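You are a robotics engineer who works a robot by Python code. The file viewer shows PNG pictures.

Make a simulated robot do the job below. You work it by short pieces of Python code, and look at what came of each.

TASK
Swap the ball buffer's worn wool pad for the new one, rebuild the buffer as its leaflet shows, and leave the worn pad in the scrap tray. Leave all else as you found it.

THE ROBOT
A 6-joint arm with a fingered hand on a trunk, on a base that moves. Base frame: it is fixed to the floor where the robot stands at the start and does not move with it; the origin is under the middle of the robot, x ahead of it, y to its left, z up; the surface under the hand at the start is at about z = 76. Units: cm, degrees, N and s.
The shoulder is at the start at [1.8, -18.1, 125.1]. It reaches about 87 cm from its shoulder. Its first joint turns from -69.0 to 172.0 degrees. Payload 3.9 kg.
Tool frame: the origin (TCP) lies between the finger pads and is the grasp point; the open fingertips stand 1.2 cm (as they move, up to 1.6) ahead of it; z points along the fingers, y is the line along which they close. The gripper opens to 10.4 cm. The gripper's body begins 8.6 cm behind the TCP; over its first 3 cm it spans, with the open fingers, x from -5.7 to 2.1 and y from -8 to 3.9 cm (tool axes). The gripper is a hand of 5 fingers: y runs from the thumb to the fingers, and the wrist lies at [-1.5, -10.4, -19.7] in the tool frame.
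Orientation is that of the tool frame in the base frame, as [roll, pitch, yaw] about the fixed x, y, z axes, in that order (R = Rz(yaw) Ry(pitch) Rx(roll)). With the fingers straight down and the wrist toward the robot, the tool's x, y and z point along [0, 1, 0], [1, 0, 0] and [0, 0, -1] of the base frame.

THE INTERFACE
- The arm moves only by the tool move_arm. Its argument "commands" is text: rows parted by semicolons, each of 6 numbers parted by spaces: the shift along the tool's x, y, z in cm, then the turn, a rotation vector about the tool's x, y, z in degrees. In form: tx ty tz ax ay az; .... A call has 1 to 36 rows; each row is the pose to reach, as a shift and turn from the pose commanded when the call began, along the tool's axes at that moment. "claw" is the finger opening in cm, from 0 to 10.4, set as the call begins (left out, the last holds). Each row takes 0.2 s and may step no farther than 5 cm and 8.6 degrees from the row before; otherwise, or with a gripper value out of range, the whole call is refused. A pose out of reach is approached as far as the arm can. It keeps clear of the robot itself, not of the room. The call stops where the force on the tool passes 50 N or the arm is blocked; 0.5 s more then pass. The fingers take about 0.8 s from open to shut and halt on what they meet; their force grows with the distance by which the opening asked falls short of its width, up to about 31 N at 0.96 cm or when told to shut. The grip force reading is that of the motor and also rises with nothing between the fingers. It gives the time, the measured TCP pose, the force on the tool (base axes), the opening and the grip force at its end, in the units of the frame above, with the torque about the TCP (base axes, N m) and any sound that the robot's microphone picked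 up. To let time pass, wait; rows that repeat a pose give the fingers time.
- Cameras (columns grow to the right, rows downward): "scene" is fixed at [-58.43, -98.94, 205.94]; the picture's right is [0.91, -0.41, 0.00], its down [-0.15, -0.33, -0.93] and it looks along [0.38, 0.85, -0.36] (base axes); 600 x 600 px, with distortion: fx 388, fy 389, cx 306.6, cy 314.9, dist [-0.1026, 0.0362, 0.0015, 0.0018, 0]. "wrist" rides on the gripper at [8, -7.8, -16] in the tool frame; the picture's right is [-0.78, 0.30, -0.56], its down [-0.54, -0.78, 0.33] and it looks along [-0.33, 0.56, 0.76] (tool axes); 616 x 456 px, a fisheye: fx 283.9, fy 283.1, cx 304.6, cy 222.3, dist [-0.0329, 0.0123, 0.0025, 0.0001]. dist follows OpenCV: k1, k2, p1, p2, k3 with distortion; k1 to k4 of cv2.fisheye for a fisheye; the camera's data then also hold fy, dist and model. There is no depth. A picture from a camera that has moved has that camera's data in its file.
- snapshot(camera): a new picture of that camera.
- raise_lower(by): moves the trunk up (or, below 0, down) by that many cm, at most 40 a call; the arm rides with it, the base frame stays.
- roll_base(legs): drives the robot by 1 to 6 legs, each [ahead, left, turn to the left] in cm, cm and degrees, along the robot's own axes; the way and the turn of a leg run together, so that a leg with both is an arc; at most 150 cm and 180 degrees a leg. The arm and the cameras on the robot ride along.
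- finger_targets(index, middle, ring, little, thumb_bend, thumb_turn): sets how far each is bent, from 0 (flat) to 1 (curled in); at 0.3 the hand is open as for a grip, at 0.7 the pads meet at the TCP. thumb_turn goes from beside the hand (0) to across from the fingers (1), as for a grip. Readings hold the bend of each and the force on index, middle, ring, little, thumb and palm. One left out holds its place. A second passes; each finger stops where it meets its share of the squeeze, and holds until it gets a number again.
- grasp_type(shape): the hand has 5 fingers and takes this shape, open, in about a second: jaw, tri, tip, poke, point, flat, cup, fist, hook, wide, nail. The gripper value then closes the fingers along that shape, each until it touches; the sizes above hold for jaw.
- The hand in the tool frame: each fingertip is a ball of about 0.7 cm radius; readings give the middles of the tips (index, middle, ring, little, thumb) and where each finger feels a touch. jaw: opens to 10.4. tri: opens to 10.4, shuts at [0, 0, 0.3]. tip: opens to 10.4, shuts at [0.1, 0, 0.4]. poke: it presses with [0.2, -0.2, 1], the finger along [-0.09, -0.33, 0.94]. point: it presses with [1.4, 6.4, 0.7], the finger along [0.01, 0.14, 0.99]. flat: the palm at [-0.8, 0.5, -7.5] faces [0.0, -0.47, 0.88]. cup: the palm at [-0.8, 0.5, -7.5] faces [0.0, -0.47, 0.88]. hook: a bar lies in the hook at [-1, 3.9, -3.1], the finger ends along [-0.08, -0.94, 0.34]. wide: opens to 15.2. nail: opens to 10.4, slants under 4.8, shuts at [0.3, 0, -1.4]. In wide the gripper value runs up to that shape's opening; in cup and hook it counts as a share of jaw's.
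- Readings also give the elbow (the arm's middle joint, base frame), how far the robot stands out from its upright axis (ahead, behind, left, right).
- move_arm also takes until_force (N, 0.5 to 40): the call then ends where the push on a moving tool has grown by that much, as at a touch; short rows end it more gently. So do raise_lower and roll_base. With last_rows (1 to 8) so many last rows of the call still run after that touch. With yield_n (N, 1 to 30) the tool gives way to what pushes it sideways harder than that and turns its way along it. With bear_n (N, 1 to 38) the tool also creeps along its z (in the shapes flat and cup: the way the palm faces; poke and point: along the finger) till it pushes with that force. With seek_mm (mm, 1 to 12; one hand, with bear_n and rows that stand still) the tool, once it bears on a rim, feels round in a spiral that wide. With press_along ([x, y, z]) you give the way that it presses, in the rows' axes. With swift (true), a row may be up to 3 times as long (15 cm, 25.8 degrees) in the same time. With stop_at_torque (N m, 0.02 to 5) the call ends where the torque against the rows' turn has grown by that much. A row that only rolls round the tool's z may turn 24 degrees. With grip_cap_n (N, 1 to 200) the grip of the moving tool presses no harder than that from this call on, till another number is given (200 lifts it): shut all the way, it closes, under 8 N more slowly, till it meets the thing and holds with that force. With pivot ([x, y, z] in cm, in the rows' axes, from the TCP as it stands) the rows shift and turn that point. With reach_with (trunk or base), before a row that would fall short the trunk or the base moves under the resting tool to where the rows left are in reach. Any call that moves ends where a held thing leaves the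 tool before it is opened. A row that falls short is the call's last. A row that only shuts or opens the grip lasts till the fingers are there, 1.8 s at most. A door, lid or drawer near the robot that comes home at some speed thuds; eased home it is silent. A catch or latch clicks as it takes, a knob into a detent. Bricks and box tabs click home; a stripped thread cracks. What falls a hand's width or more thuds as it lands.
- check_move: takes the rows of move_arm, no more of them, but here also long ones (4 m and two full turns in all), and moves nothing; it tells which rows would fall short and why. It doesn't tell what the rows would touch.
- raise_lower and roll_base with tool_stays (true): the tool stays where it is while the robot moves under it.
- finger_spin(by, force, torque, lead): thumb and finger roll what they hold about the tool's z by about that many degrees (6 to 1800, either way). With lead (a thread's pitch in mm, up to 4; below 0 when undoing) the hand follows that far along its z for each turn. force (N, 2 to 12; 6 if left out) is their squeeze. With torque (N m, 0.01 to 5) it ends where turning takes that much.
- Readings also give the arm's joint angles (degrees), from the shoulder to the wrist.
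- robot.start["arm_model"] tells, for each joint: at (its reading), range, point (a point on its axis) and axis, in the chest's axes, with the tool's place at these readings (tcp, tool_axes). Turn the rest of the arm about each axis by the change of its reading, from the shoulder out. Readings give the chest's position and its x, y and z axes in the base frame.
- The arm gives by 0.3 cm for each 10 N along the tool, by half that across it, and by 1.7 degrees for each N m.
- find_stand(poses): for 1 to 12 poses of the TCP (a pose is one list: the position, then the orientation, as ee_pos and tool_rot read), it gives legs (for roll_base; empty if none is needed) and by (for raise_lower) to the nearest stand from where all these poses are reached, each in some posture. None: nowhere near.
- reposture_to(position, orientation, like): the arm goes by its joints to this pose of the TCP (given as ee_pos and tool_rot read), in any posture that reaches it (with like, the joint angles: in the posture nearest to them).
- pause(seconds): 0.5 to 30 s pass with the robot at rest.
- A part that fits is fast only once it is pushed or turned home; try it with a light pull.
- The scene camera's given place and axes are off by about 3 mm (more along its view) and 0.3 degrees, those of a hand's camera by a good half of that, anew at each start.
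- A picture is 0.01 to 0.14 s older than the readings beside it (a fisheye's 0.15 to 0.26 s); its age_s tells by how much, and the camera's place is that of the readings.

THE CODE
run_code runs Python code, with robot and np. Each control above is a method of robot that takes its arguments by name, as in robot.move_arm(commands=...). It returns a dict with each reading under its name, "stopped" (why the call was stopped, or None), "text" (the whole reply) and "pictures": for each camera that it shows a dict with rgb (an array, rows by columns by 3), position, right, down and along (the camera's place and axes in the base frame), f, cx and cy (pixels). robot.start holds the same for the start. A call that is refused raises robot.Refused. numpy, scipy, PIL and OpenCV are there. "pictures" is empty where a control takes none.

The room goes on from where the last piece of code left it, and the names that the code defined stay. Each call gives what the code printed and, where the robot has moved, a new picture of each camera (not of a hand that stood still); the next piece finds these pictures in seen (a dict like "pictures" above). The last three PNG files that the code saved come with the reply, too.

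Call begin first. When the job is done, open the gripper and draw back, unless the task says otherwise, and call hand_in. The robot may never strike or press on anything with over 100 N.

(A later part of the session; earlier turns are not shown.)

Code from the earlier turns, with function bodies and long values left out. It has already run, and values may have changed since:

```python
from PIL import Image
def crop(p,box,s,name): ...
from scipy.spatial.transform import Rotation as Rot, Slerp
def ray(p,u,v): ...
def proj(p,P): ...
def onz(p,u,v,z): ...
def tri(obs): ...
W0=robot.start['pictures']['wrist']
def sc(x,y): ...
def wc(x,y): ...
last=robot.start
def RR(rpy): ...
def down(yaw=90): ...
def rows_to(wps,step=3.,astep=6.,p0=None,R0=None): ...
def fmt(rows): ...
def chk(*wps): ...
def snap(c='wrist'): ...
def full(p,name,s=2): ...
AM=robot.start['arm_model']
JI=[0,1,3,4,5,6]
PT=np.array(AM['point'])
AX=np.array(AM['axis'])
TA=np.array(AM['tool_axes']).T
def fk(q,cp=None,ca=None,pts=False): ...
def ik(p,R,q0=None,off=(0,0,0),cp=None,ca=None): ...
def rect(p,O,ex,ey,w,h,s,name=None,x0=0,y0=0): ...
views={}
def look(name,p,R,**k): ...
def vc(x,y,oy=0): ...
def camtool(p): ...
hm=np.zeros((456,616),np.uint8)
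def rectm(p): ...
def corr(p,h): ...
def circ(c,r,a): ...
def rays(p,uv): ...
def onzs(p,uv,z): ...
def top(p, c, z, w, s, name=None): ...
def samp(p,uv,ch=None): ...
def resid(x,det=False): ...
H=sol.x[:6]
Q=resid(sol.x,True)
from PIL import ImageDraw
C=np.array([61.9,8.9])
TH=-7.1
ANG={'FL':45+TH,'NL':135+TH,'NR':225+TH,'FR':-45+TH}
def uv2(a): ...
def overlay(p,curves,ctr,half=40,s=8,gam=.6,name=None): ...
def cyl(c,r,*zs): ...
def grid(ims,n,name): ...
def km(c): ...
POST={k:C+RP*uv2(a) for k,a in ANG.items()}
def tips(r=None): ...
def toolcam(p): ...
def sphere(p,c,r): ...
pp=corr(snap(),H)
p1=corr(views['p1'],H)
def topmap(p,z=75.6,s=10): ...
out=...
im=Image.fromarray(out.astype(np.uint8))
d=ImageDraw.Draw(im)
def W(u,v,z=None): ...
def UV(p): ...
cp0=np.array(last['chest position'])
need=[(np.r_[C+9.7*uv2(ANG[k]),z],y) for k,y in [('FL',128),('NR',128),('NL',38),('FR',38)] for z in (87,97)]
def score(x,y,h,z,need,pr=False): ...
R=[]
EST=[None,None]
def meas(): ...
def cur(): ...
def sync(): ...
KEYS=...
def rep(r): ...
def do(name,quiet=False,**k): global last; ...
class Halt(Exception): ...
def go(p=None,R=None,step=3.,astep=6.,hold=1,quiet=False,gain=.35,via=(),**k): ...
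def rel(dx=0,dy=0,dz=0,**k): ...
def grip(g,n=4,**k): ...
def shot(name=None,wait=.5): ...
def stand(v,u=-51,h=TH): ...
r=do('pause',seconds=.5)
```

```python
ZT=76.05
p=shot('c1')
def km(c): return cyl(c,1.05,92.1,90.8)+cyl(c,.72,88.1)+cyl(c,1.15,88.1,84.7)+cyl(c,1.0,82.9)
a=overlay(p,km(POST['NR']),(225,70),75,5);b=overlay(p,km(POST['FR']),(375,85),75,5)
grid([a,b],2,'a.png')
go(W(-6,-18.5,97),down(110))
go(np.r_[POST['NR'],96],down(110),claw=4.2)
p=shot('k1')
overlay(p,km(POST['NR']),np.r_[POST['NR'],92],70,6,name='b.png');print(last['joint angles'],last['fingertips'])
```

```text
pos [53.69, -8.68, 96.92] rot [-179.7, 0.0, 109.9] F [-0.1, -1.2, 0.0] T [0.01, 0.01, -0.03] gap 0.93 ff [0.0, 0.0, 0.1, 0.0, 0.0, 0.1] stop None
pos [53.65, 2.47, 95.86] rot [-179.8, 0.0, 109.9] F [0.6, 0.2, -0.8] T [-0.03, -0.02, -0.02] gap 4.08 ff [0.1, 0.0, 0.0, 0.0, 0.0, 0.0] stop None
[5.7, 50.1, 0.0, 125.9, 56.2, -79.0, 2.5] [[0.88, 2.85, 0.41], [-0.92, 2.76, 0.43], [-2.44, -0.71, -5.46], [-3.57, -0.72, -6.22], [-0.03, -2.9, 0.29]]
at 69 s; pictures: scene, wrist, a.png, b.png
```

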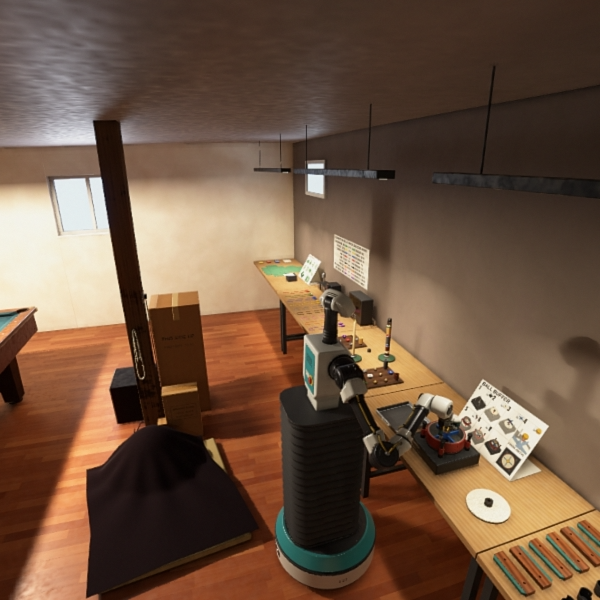

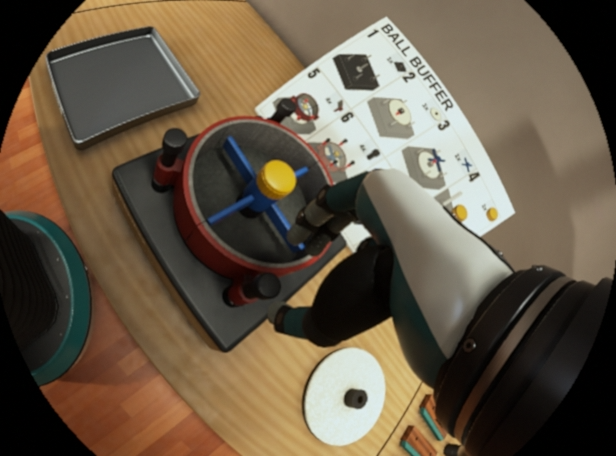

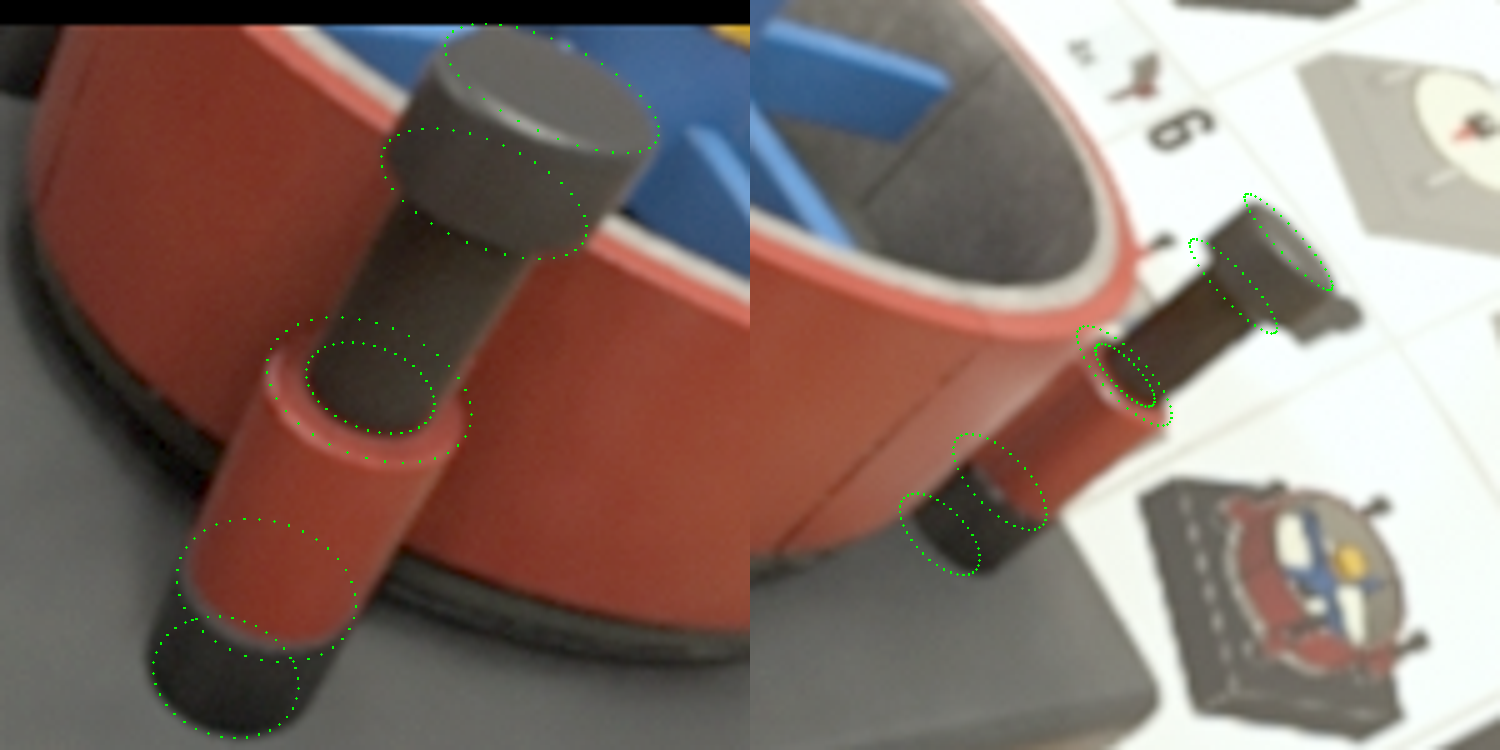

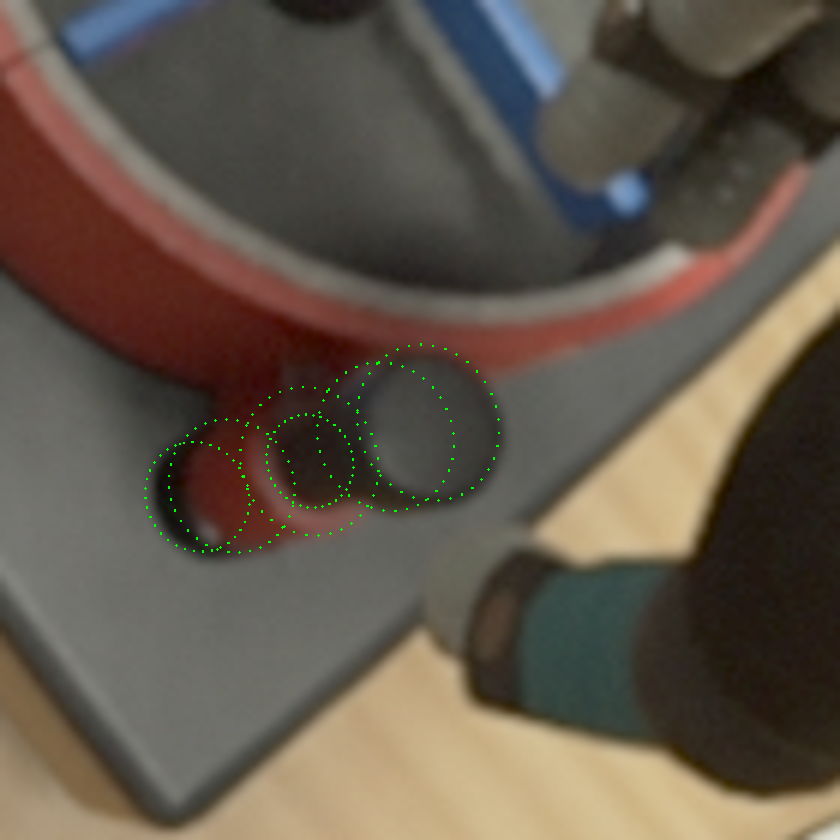

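```python
def at(c,z,yaw,oy=0.,ox=0.):
    # TCP such that point c lies at tool (ox,oy)
    return np.r_[np.array(c[:2])-oy*uv2(yaw-90)-ox*uv2(yaw),z]
go(at(POST['NR'],91.8,110,.18),down(110),step=1.5)
grip(0,n=6,grip_cap_n=14)
r=do('pause',seconds=.5);print(r['text'])
p=shot('k2');overlay(p,km(POST['NR']),np.r_[POST['NR'],91],60,6,name='a.png');
```

```text
pos [53.52, 2.44, 91.78] rot [-179.8, -0.1, 110.1] F [-1.1, 0.4, 0.2] T [0.02, 0.01, 0.0] gap 4.08 ff [0.1, 0.0, 0.0, 0.0, 0.1, 0.1] stop None
pos [53.5, 2.46, 91.79] rot [-179.6, -0.1, 110.0] F [0.02, 0.21, -0.01] T [0.02, 0.03, -0.03] gap 1.24 ff [6.2, 5.4, 0.0, 0.0, 11.7, 0.0] stop None
   >> touch: [[0.65, 0.84, 0.42], [-0.59, 1.04, 0.41], -, -, [-0.01, -1.07, 0.37]]
pos [53.5, 2.46, 91.78] rot [-179.6, -0.1, 110.0] F [-0.44, -0.17, -0.45] T [0.01, 0.01, 0.0] gap 1.24 ff [6.2, 5.5, 0.0, 0.1, 11.7, 0.0] stop None
   >> touch: [[0.7, 0.78, 0.37], [-0.6, 1.04, 0.42], -, -, [0.02, -1.09, 0.31]]
t: 73.5
ee_pos: [53.5, 2.46, 91.78]
tool_rot: [-179.6, -0.1, 110.0]
ft_force: [0.7, -1.1, 0.2]
mean force: [-0.44, -0.17, -0.45]
ft_torque: [0.01, 0.01, 0.0]
finger_gap: 1.24
finger_force: 12.9
shape: tri
bend: [0.66, 0.65, 1.0, 1.0, 0.64, 1.0]
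finger forces: [6.2, 5.5, 0.0, 0.1, 11.7, 0.0]
fingertips: [[0.91, 1.16, 0.43], [-0.94, 1.37, 0.44], [-2.47, -0.37, -6.54], [-3.69, -0.49, -7.13], [-0.01, -1.62, 0.32]]
touch: [[0.7, 0.78, 0.37], [-0.6, 1.04, 0.42], -, -, [0.02, -1.09, 0.31]]
joint angles: [2.5, 44.9, 0.0, 122.9, 51.6, -76.7, -2.4]
elbow: [14.42, -2.63, 101.69]
trunk travel left (down, up): [-35.5, 10.3]
robot x, y, heading: [14.6, 38.97, -7.4]
stands out: [48.7, 32.5, 28.4, 49.7]
chest position: [12.31, 38.95, 124.97]
chest axes: [[0.9919, -0.1238, -0.0296], [0.124, 0.9923, 0.0034], [0.029, -0.0071, 0.9996]]
   >> touch: [[0.58, 0.79, 0.36], [-0.62, 1.02, 0.43], -, -, [0.03, -1.05, 0.28]]
at 74 s; pictures: scene, wrist, a.png
```

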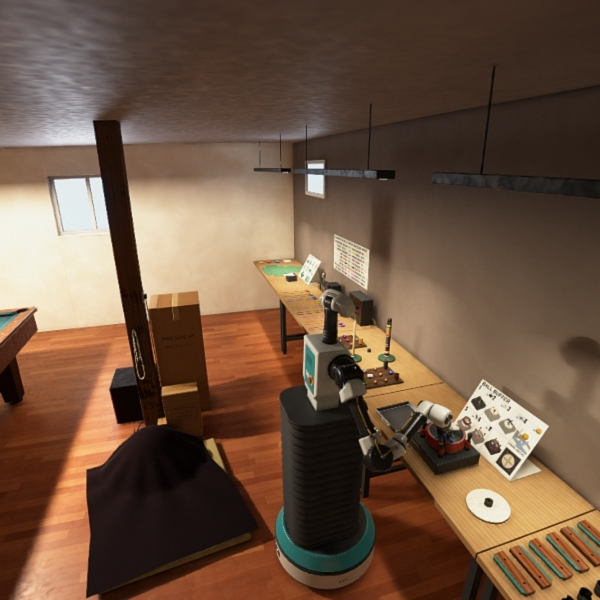

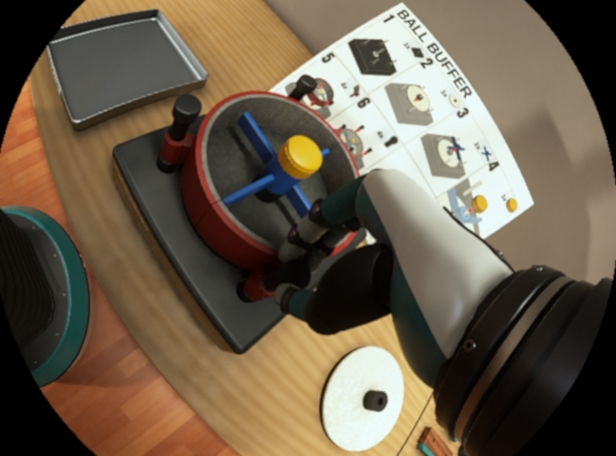

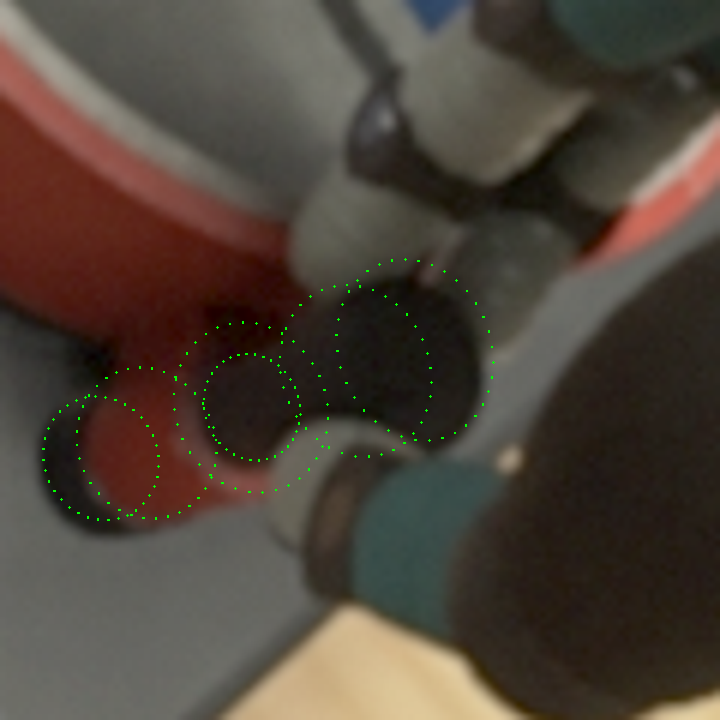

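```python
def touch(r=None):
    r=r or last;l=[x for x in r['text'].split('\n') if x.startswith('touch:')]
    if not l: return None
    return eval(l[0][6:].replace(' -,',' None,').replace('[-,','[None,').replace(' -]',' None]'))
KEYS=KEYS+('touch',)
def circ3(P):
    P=np.array(P)[:,:2];A=np.c_[2*P,np.ones(3)];x=np.linalg.solve(A,(P**2).sum(1));return x[:2],np.sqrt(x[2]+x[0]**2+x[1]**2)
def held(n=3):
    T=[];F=[]
    for i in range(n):
        r=do('pause',seconds=.5,quiet=True);t=touch();F.append(r['mean force'])
        if t and all(t[j] is not None for j in(0,1,4)):T.append([t[0],t[1],t[4]])
    if not T: print('no three touches',touch(),last['finger forces']);return None
    T=np.mean(T,0);c,rad=circ3(T);p,R=meas();w=p+R.apply(np.r_[c,T[:,2].mean()])
    print('held: c',c,'r %.2f'%rad,'z',T[:,2],'world',w,'F',np.mean(F,0),'ff',last['finger forces']);return c,w
held()
r=rel(dz=.8,step=.2,until_force=8)
held(1)
p=shot('k3');overlay(p,km(POST['NR']),np.r_[POST['NR'],91],60,6,name='a.png');
```

```text
held: c [-0.13 -0.02] r 1.09 z [0.44 0.4  0.28] world [53.53  2.33 91.41] F [ 0.12 -0.39 -0.19] ff [6.2, 5.4, 0.0, 0.1, 11.7, 0.0]
pos [53.61, 2.54, 92.7] rot [-179.7, 0.0, 110.0] F [-0.1, 0.2, 0.0] T [-0.01, 0.0, 0.02] gap 1.34 ff [5.8, 5.1, 0.0, 0.0, 9.8, 0.0] stop None
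   >> heard: pop
held: c [-0.21  0.02] r 1.12 z [0.36 0.42 0.25] world [53.69  2.34 92.34] F [-0.04  0.08  0.22] ff [5.8, 5.0, 0.1, 0.1, 9.7, 0.0]
at 78 s; pictures: scene, wrist, a.png
```

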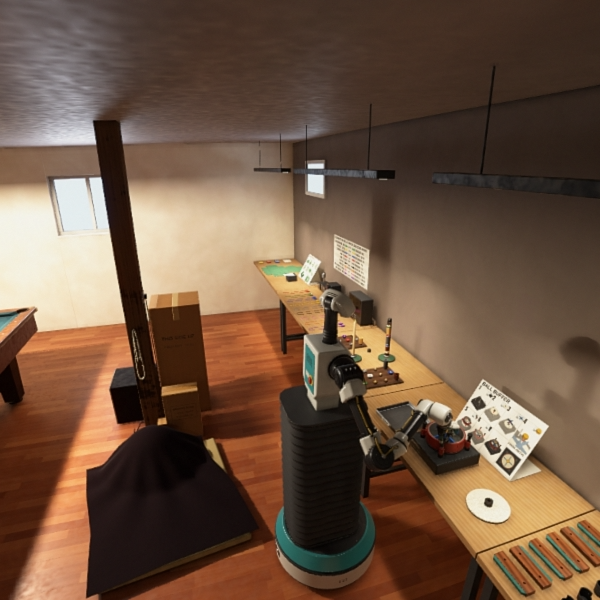

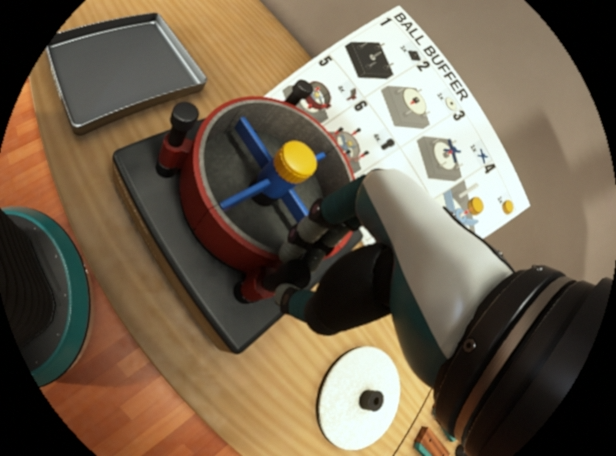

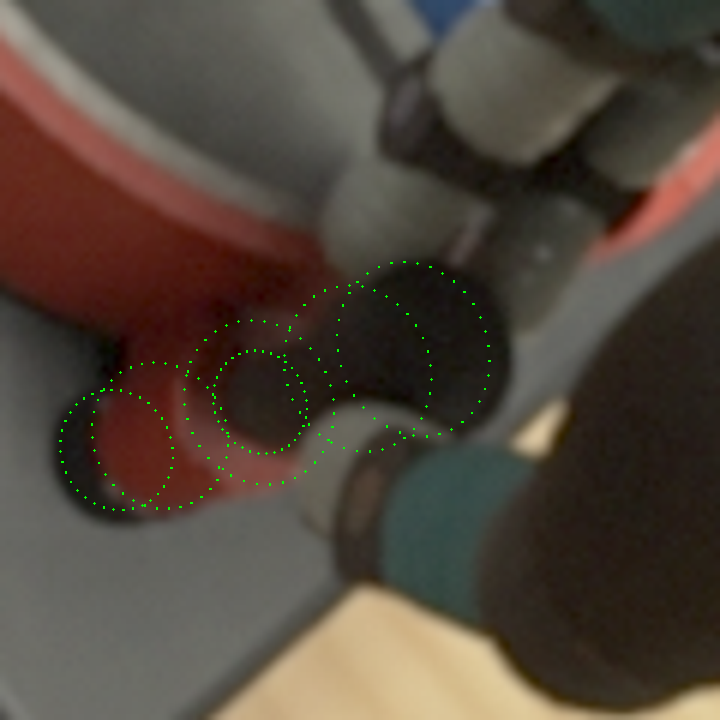

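```python
r=rel(dz=4.3,step=.5,until_force=5)
held(2)
p=shot('k4');overlay(p,[],np.r_[POST['NR'],93],60,7,name='a.png');
```

```text
pos [53.49, 2.52, 96.84] rot [-179.7, 0.0, 110.0] F [-0.2, 0.8, -0.1] T [-0.02, 0.02, 0.02] gap 1.34 ff [5.9, 5.1, 0.0, 0.0, 9.7, 0.0] stop None
held: c [-0.1 -0. ] r 1.11 z [0.39 0.4  0.3 ] world [53.54  2.4  96.58] F [-0.21  0.07 -0.09] ff [5.9, 5.0, 0.1, 0.0, 9.7, 0.1]
at 82 s; pictures: scene, wrist, a.png
```

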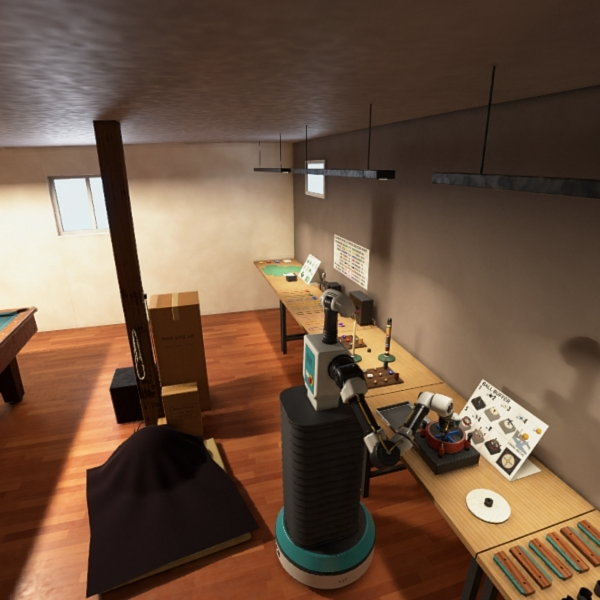

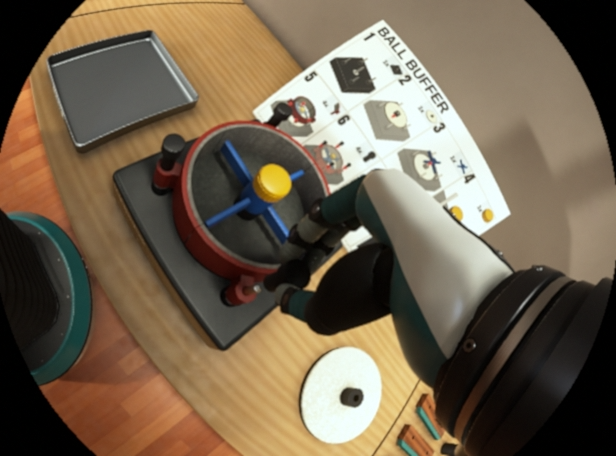

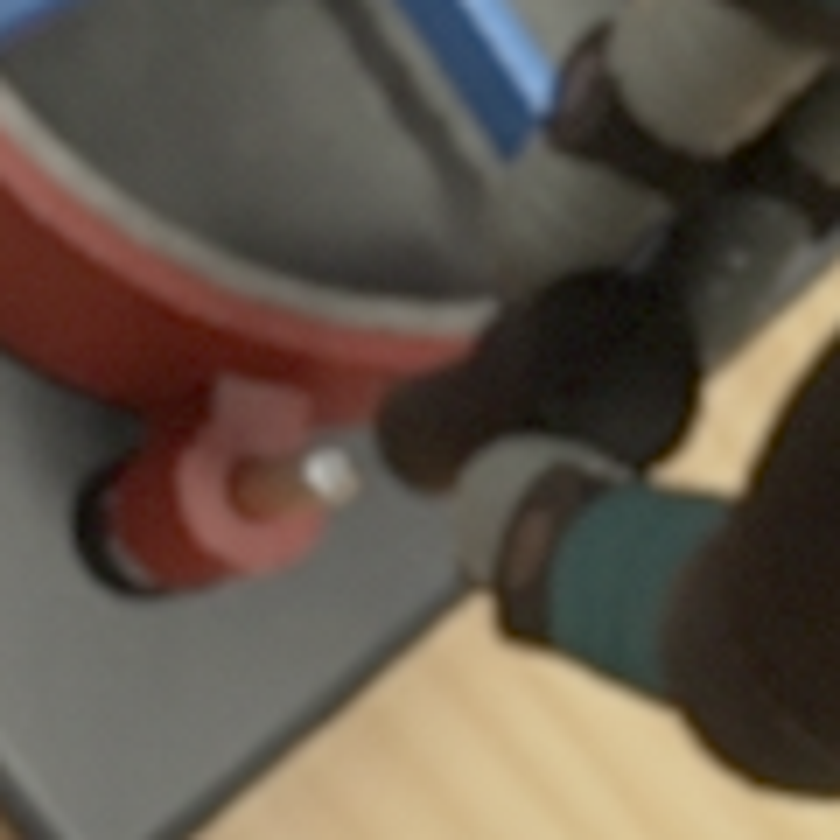

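```python
PARK={'NR':W(7,-19),'FR':W(1.5,-19),'FL':W(-4,-19),'NL':W(-9.5,-19)}
print(ik(at(PARK['NR'],79.7,110),down(110)))
go(at(PARK['NR'],97,110),down(110))
go(at(PARK['NR'],81.5,110),down(110))
p=shot('k5');tc=toolcam(p)
def kt(c=(-.12,0),z0=-.25): return cyl(c,1.08,z0,z0+1.25)+cyl(c,.72,z0+3.95)
overlay(tc,kt(),(283,275),35,12,name='a.png');
```

```text
Traceback (most recent call last):
  File "code27", line 3, in <module>
    print(ik(at(PARK['NR'],79.7,110),down(110)))
          ~~^^^^^^^^^^^^^^^^^^^^^^^^^^^^^^^^^^^
  File "code4", line 22, in ik
    s=least_squares(f,np.clip(q0[JI],rng[JI,0]+.01,rng[JI,1]-.01),bounds=(rng[JI,0],rng[JI,1]))
  File "code4", line 20, in f
    q=np.zeros(7);q[JI]=x;a,b=fk(q,cp,ca)
                              ~~^^^^^^^^^
  File "code4", line 11, in fk
    Rj=Rot.from_rotvec(AX[j]/np.linalg.norm(AX[j])*np.radians(q[j]-at[j])).as_matrix()
                                                                   ~~^^^
TypeError: 'function' object is not subscriptable
at 82 s; pictures: none, as the robot has not moved
```

```python
JAT=np.array(AM['at'])
def fk(q,cp=None,ca=None,pts=False):
    if cp is None: cp=np.array(last['chest position']);ca=np.array(last['chest axes']).T
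    R=np.eye(3);t=np.zeros(3);P=[]
    for j in JI:
        P.append(R@PT[j]+t)
        Rj=Rot.from_rotvec(AX[j]/np.linalg.norm(AX[j])*np.radians(q[j]-JAT[j])).as_matrix()
        t=t+R@(PT[j]-Rj@PT[j]);R=R@Rj
    p=ca@(R@np.array(AM['tcp'])+t)+cp
    if pts: return [ca@x+cp for x in P]+[p]
    return p,Rot.from_matrix(ca@R@TA)
q,e=ik(at(PARK['NR'],79.7,110),down(110));print(q,e)
assert e<.01 and q[3]>15
go(at(PARK['NR'],97,110),down(110))
go(at(PARK['NR'],81.5,110),down(110))
p=shot('k5');tc=toolcam(p)
def kt(c=(-.12,0),z0=-.25): return cyl(c,1.08,z0,z0+1.25)+cyl(c,.72,z0+3.95)
overlay(tc,kt(),(283,275),35,12,name='a.png');
```

```text
[ 39.22  28.37   0.    51.64  49.37 -66.73 -49.4 ] 4.937858957243282e-13
pos [66.57, -10.65, 97.06] rot [180.0, 0.1, 110.0] F [-0.5, -0.6, 0.3] T [-0.01, 0.03, -0.03] gap 1.33 ff [7.2, 5.5, 0.0, 0.0, 12.7, 0.1] stop None
pos [66.52, -10.86, 81.52] rot [179.9, 0.1, 110.0] F [-0.1, 0.2, -1.0] T [-0.01, -0.01, -0.01] gap 1.26 ff [6.9, 5.5, 0.0, 0.0, 12.9, 0.1] stop None
at 87 s; pictures: scene, wrist, a.png
```

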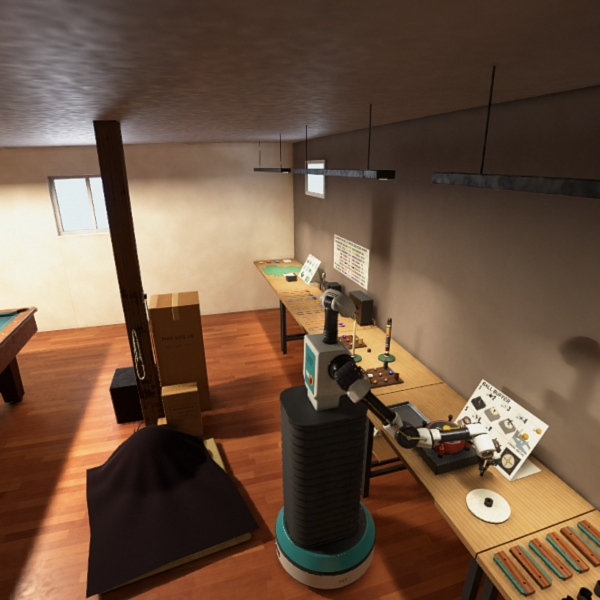

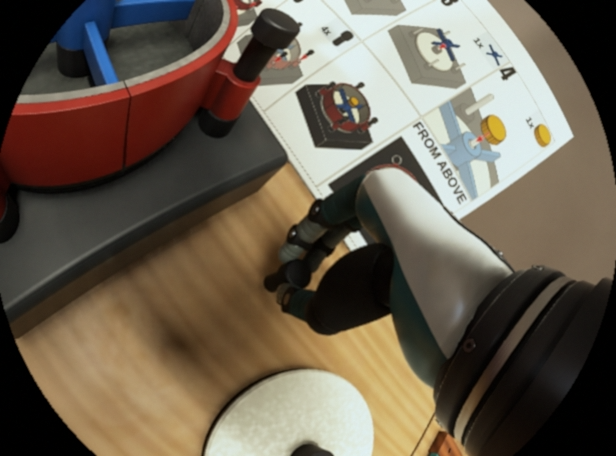

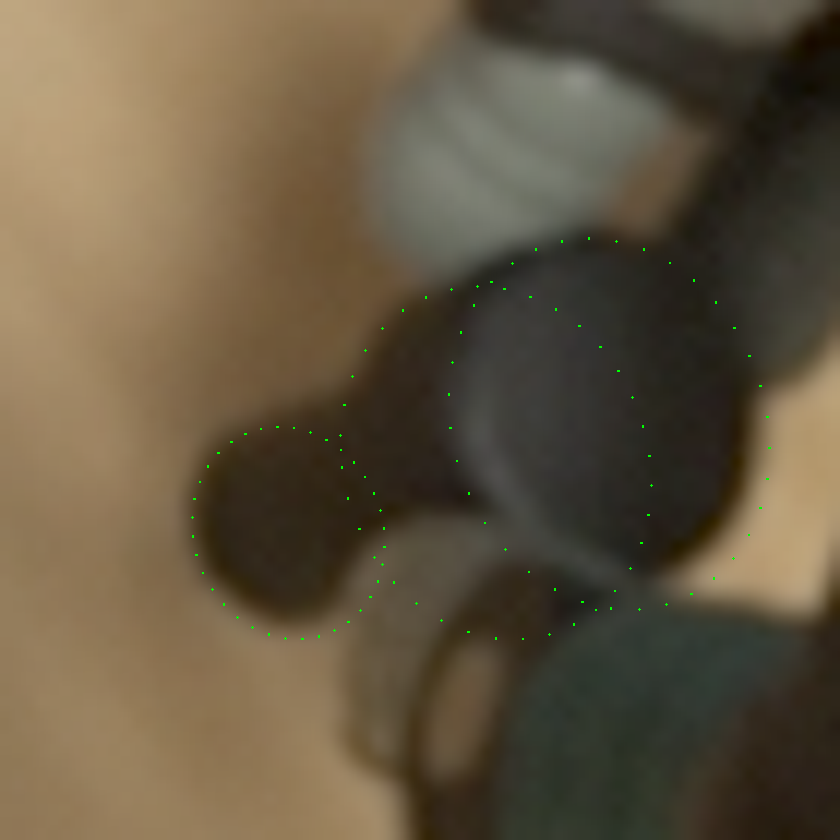

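```python
def setdown(zexp,f=2.):
    p,R=cur()
    go(np.r_[p[:2],zexp+.5],step=.8,quiet=True)
    r=go(np.r_[p[:2],zexp-.5],step=.08,until_force=f,hold=0,quiet=True)
    r=do('pause',seconds=.5);return r
setdown(79.75)
```

```text
>> stopped in row 9: the force on the tool changed by as much as was asked; the commanded pose now lies on the row's line, as far along as the tool got
pos [66.49, -10.76, 79.8] rot [179.9, 0.1, 110.0] F [0.02, 0.12, 1.54] T [-0.04, 0.01, 0.01] gap 1.26 ff [8.1, 5.8, 0.0, 0.0, 12.9, 0.0] stop None
at 90 s; pictures: scene, wrist
```

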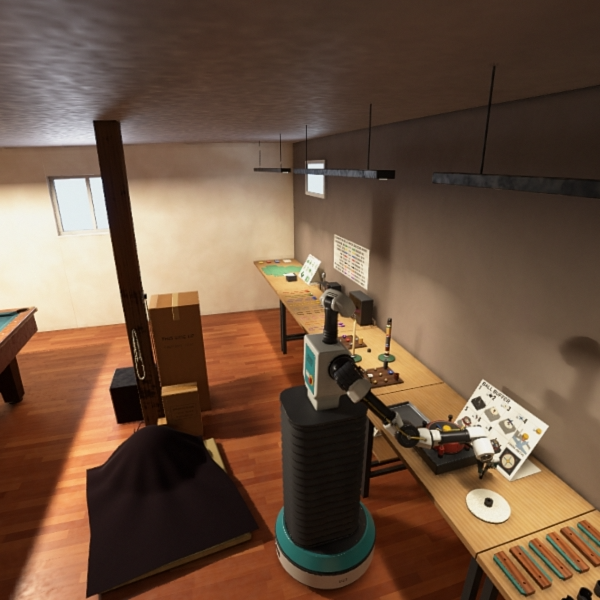

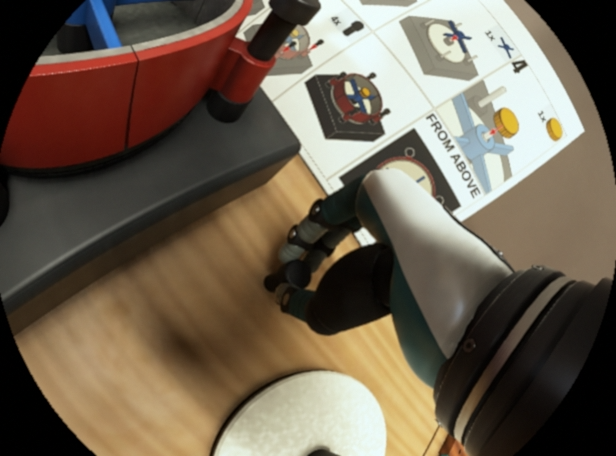

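```python
REC={}
c,w=held(2);REC['kNR']=dict(park=w[:2],tcp=meas()[0],post=np.array([53.55,2.37]))
grip(0,n=2,grip_cap_n=3)
grip(3.6,n=3)
p=shot('k6');a=overlay(toolcam(p),kt(),(283,275),40,8)
rel(dz=4,step=1)
p=shot('k7');b=overlay(p,cyl(w,1.05,ZT+3.95,ZT+2.7)+cyl(w,.72,ZT),np.r_[w[:2],78],40,8)
grid([a,b],2,'a.png')
```

```text
held: c [-0.17  0.09] r 1.07 z [0.39 0.4  0.29] world [ 66.63 -10.9   79.44] F [ 0.29 -0.32  1.37] ff [8.0, 5.8, 0.1, 0.0, 12.9, 0.1]
pos [66.48, -10.77, 79.8] rot [180.0, 0.1, 110.0] F [0.03, 0.03, 1.31] T [0.01, 0.01, -0.01] gap 1.42 ff [4.1, 2.9, 0.0, 0.1, 4.9, 0.0] stop None
pos [66.48, -10.76, 79.75] rot [180.0, 0.1, 110.0] F [0.16, 0.16, 0.48] T [-0.04, -0.03, 0.01] gap 3.46 ff [0.0, 0.0, 0.1, 0.1, 0.0, 0.0] stop None
pos [66.71, -10.77, 83.82] rot [-180.0, 0.1, 109.9] F [0.2, 1.1, 0.0] T [0.01, -0.01, 0.0] gap 3.46 ff [0.0, 0.0, 0.1, 0.1, 0.1, 0.0] stop None
at 96 s; pictures: scene, wrist, a.png
```

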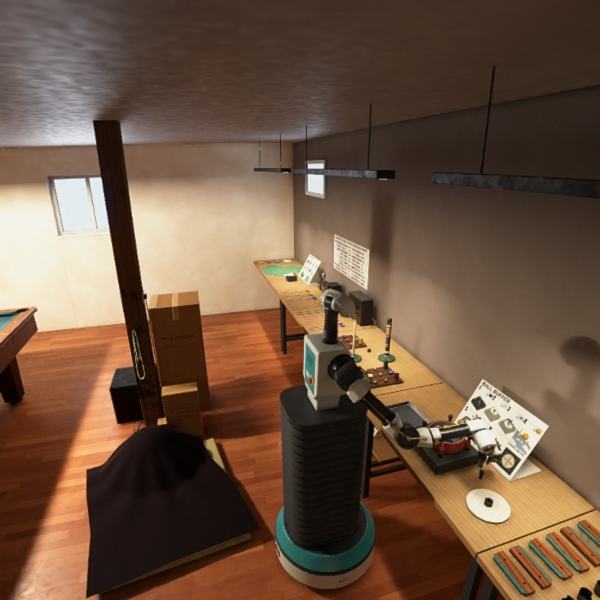

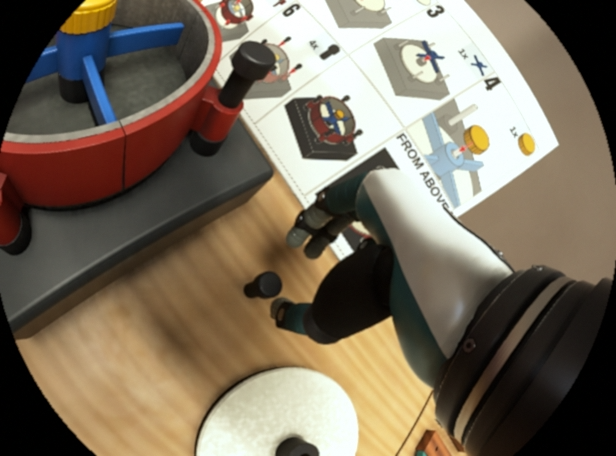

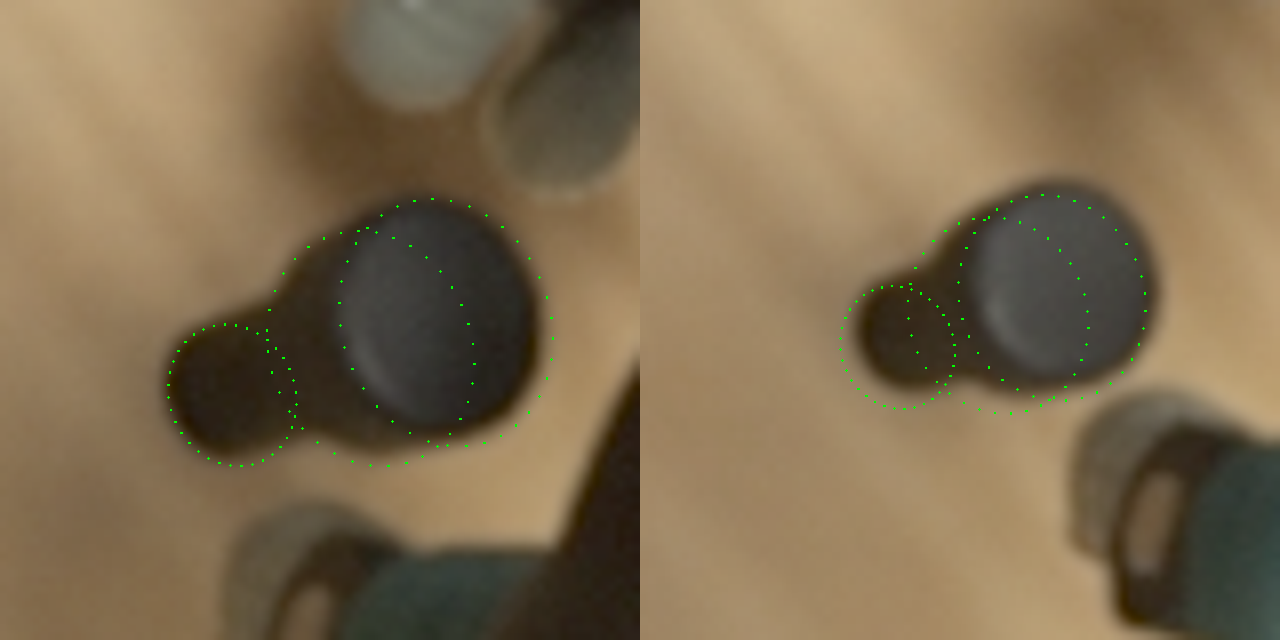

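```python
def pull_knob(k,yaw=110):
    R=down(yaw)
    for z in (97,91.8):
        q,e=ik(at(POST[k],z,yaw,.1),R);assert e<.01 and q[1]>-4,(q,e)
    p,_=cur()
    if p[2]<96.5: go(np.r_[p[:2],97],quiet=True)
    go(at(POST[k],96,yaw,.1),R,claw=4.2,quiet=True)
    go(at(POST[k],91.8,yaw,.1),R,step=1.2,until_force=4)
    assert not last['stopped']
    grip(0,n=6,grip_cap_n=14)
    c,w=held(2);ws=[w]
    r=rel(dz=.8,step=.2,until_force=10);assert not r['stopped']
    ws.append(held(1)[1])
    r=rel(dz=4.3,step=.5,until_force=5);assert not r['stopped']
    ws.append(held(1)[1])
    REC['k'+k]=dict(post=np.mean(ws,0)[:2]);print('post',k,REC['k'+k]['post'],POST[k])
def park_knob(k,yaw=110):
    R=down(yaw)
    q,e=ik(at(PARK[k],79.7,yaw),R);assert e<.01 and q[3]>15,(q,e)
    go(at(PARK[k],97,yaw),R,quiet=True)
    go(at(PARK[k],82,yaw),R,quiet=True)
    setdown(79.75);assert abs(last['ee_pos'][2]-79.75)<.35
    c,w=held(2);REC['k'+k].update(park=w[:2],tcp=meas()[0])
    grip(0,n=2,grip_cap_n=3,quiet=True);grip(3.6,n=3,quiet=True)
    rel(dz=4,step=1,quiet=True)
    p=shot('pk'+k);overlay(p,cyl(w,1.05,ZT+3.95,ZT+2.7)+cyl(w,.72,ZT),np.r_[w[:2],78],50,8,name='a.png')
pull_knob('FR')
```

```text
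pos [68.04, 0.72, 91.76] rot [180.0, 0.1, 110.2] F [0.6, -0.1, -0.4] T [0.02, -0.01, -0.07] gap 3.99 ff [0.0, 0.0, 0.0, 0.0, 0.0, 0.1] stop None
pos [68.04, 0.67, 91.75] rot [179.9, 0.1, 110.2] F [-0.15, 0.59, -0.1] T [0.03, 0.01, 0.01] gap 1.34 ff [7.3, 6.7, 0.0, 0.0, 12.6, 0.0] stop None
held: c [-0.18  0.05] r 1.09 z [0.41 0.42 0.31] world [68.15  0.52 91.37] F [-0.46  1.23  0.02] ff [7.2, 6.7, 0.0, 0.1, 12.6, 0.0]
pos [68.2, 0.64, 92.8] rot [179.9, 0.1, 110.2] F [-0.4, -0.1, 0.5] T [0.03, 0.01, -0.01] gap 1.32 ff [7.1, 6.5, 0.1, 0.0, 12.9, 0.0] stop None
   >> heard: pop
held: c [-0.21  0.  ] r 1.07 z [0.38 0.47 0.26] world [68.26  0.47 92.45] F [-0.32  0.17 -0.64] ff [7.0, 6.6, 0.0, 0.1, 12.7, 0.0]
pos [68.12, 0.6, 96.97] rot [179.9, 0.1, 110.2] F [-0.4, 0.7, -0.4] T [0.04, -0.05, -0.01] gap 1.38 ff [6.8, 7.7, 0.0, 0.1, 13.2, 0.0] stop None
held: c [-0.27  0.04] r 1.08 z [0.48 0.33 0.33] world [68.25  0.35 96.57] F [-0.04  0.29  0.15] ff [6.8, 7.6, 0.0, 0.1, 13.3, 0.1]
post FR [68.22  0.44] [68.26  0.73]
at 109 s; pictures: scene, wrist
```

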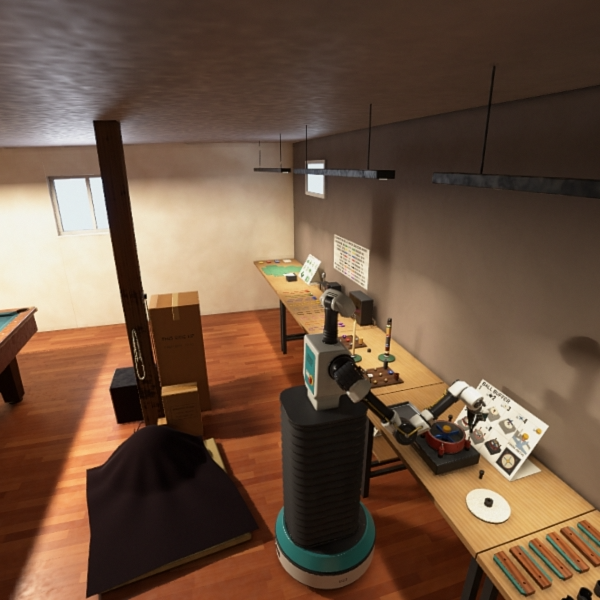

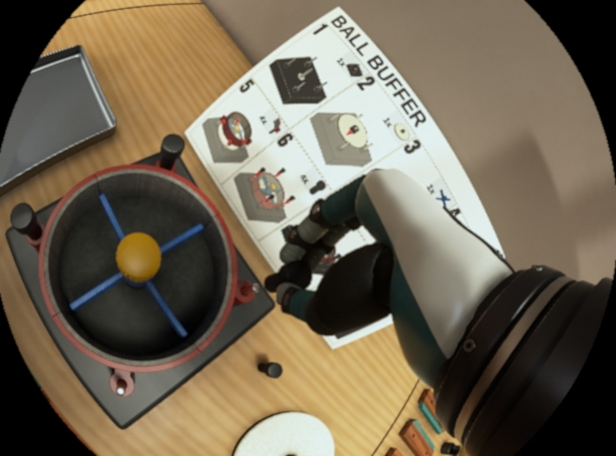

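```python
park_knob('FR')
for k in ('FL','NL'):
    for yaw in (110,125,140): print(k,yaw,*ik(at(POST[k],92,yaw),down(yaw)))
```

```text
>> stopped in row 7: the force on the tool changed by as much as was asked; the commanded pose now lies on the row's line, as far along as the tool got
pos [60.92, -10.17, 79.98] rot [-180.0, -0.1, 110.1] F [-0.16, 0.1, 0.45] T [0.02, 0.03, 0.01] gap 1.38 ff [5.5, 7.6, 0.0, 0.1, 13.3, 0.0] stop None
held: c [-0.18  0.07] r 1.09 z [0.42 0.41 0.29] world [ 61.05 -10.34  79.61] F [0.05 0.12 0.32] ff [5.4, 7.6, 0.0, 0.1, 13.1, 0.0]
FL 110 [ 33.33  -2.2    0.    92.77  13.71 -90.52 -22.22] 3.775119253892751e-14
FL 125 [ 36.1    1.55   0.    89.35  25.4  -94.13 -34.04] 4.5179858221943665e-14
FL 140 [ 39.95   4.05   0.    83.55  34.65 -98.44 -46.57] 3.885205389860668e-14
NL 110 [  12.03   -4.31    0.    126.28   12.26 -102.85  -21.25] 2.3254800488138797e-14
NL 125 [  13.69    3.32    0.    124.82   28.01 -105.18  -26.8 ] 4.681133171572147e-14
NL 140 [  16.35    8.71    0.    121.55   41.31 -107.73  -34.55] 2.259943406571794e-14
at 122 s; pictures: scene, wrist, a.png
```

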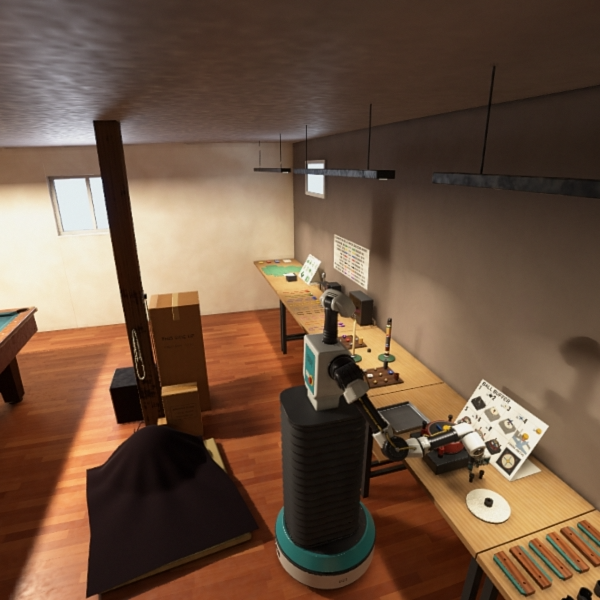

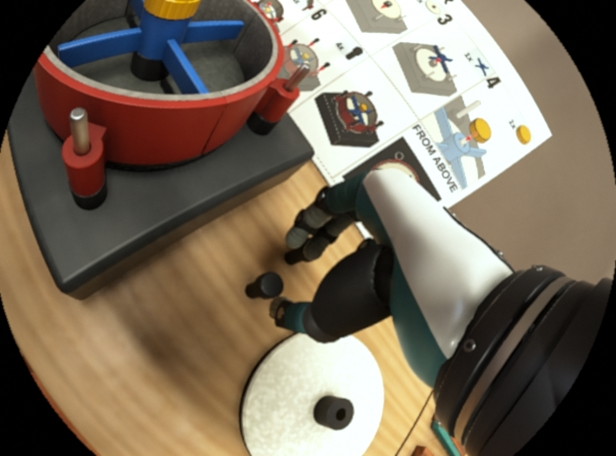

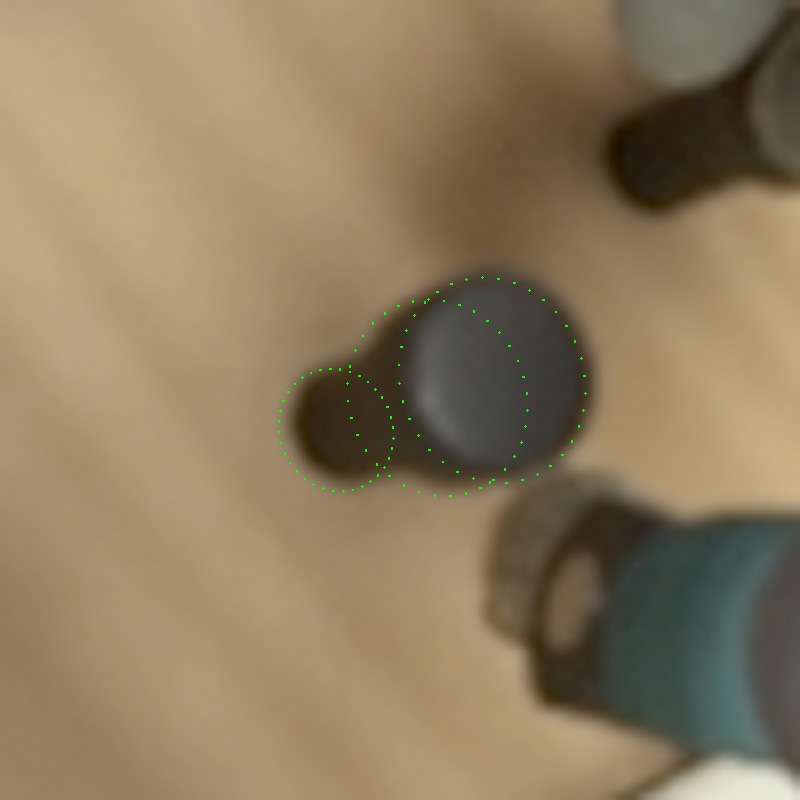

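```python
POSTC={k:v.copy() for k,v in POST.items()}
POST={k:v+[-.05,-.22] for k,v in POSTC.items()}
rel(dz=14,quiet=True)
stand(32)
pull_knob('FL',115)
```

```text
base [15.45, 47.35, -6.9] tcp [61.5, -2.28, 97.86] None
pos [69.9, 15.05, 91.8] rot [-180.0, -0.1, 114.8] F [-0.5, 0.2, 0.7] T [-0.06, 0.0, 0.01] gap 3.9 ff [0.0, 0.0, 0.0, 0.0, 0.0, 0.0] stop None
pos [69.92, 15.04, 91.79] rot [179.9, -0.1, 114.8] F [0.05, 0.85, 0.1] T [0.02, -0.02, -0.01] gap 1.19 ff [8.0, 6.2, 0.0, 0.1, 12.8, 0.1] stop None
held: c [0.06 0.21] r 1.09 z [0.48 0.4  0.31] world [70.09 15.19 91.39] F [-0.08  1.82  0.04] ff [8.0, 6.2, 0.0, 0.0, 12.8, 0.1]
pos [69.8, 14.92, 92.57] rot [179.9, -0.1, 114.8] F [-0.7, 1.5, -0.7] T [0.04, 0.02, 0.0] gap 1.17 ff [8.1, 6.6, 0.1, 0.0, 13.2, 0.1] stop None
   >> heard: pop
held: c [0.04 0.14] r 1.10 z [0.56 0.37 0.4 ] world [69.89 15.02 92.13] F [ 0.06  1.35 -0.23] ff [8.0, 6.8, 0.1, 0.0, 13.2, 0.0]
pos [69.78, 15.02, 96.91] rot [-180.0, 0.0, 114.8] F [-0.3, -1.3, -0.1] T [0.01, 0.03, 0.04] gap 1.19 ff [7.4, 6.4, 0.0, 0.0, 13.7, 0.0] stop None
held: c [-0.01  0.2 ] r 1.09 z [0.39 0.44 0.4 ] world [69.96 15.09 96.5 ] F [ 0.1   0.47 -0.14] ff [8.5, 5.6, 0.1, 0.0, 13.7, 0.1]
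post FL [69.98 15.1 ] [70.02 15.04]
at 138 s; pictures: scene, wrist
```

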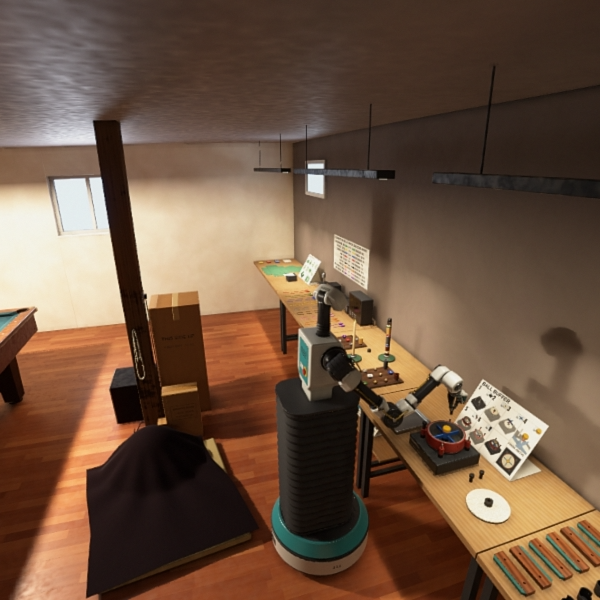

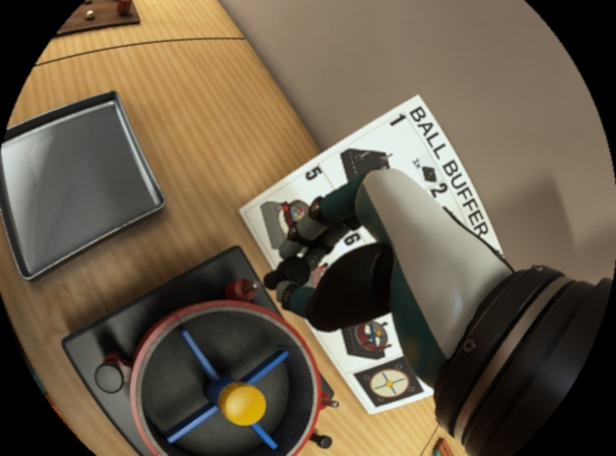

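```python
rel(dz=2.5,quiet=True)
go(at(PARK['FL'],99,110),down(110),quiet=True)
park_knob('FL',110)
```

```text
>> stopped in row 8: the force on the tool changed by as much as was asked; the commanded pose now lies on the row's line, as far along as the tool got
pos [55.65, -9.48, 79.79] rot [-179.7, 0.1, 110.1] F [-0.27, -0.04, 1.08] T [-0.01, -0.01, -0.02] gap 1.31 ff [9.0, 6.3, 0.1, 0.1, 12.9, 0.1] stop None
held: c [0.08 0.18] r 1.07 z [0.41 0.41 0.26] world [55.8  -9.34 79.43] F [0.27 0.2  0.61] ff [8.9, 6.3, 0.0, 0.1, 12.9, 0.0]
at 152 s; pictures: scene, wrist, a.png
```

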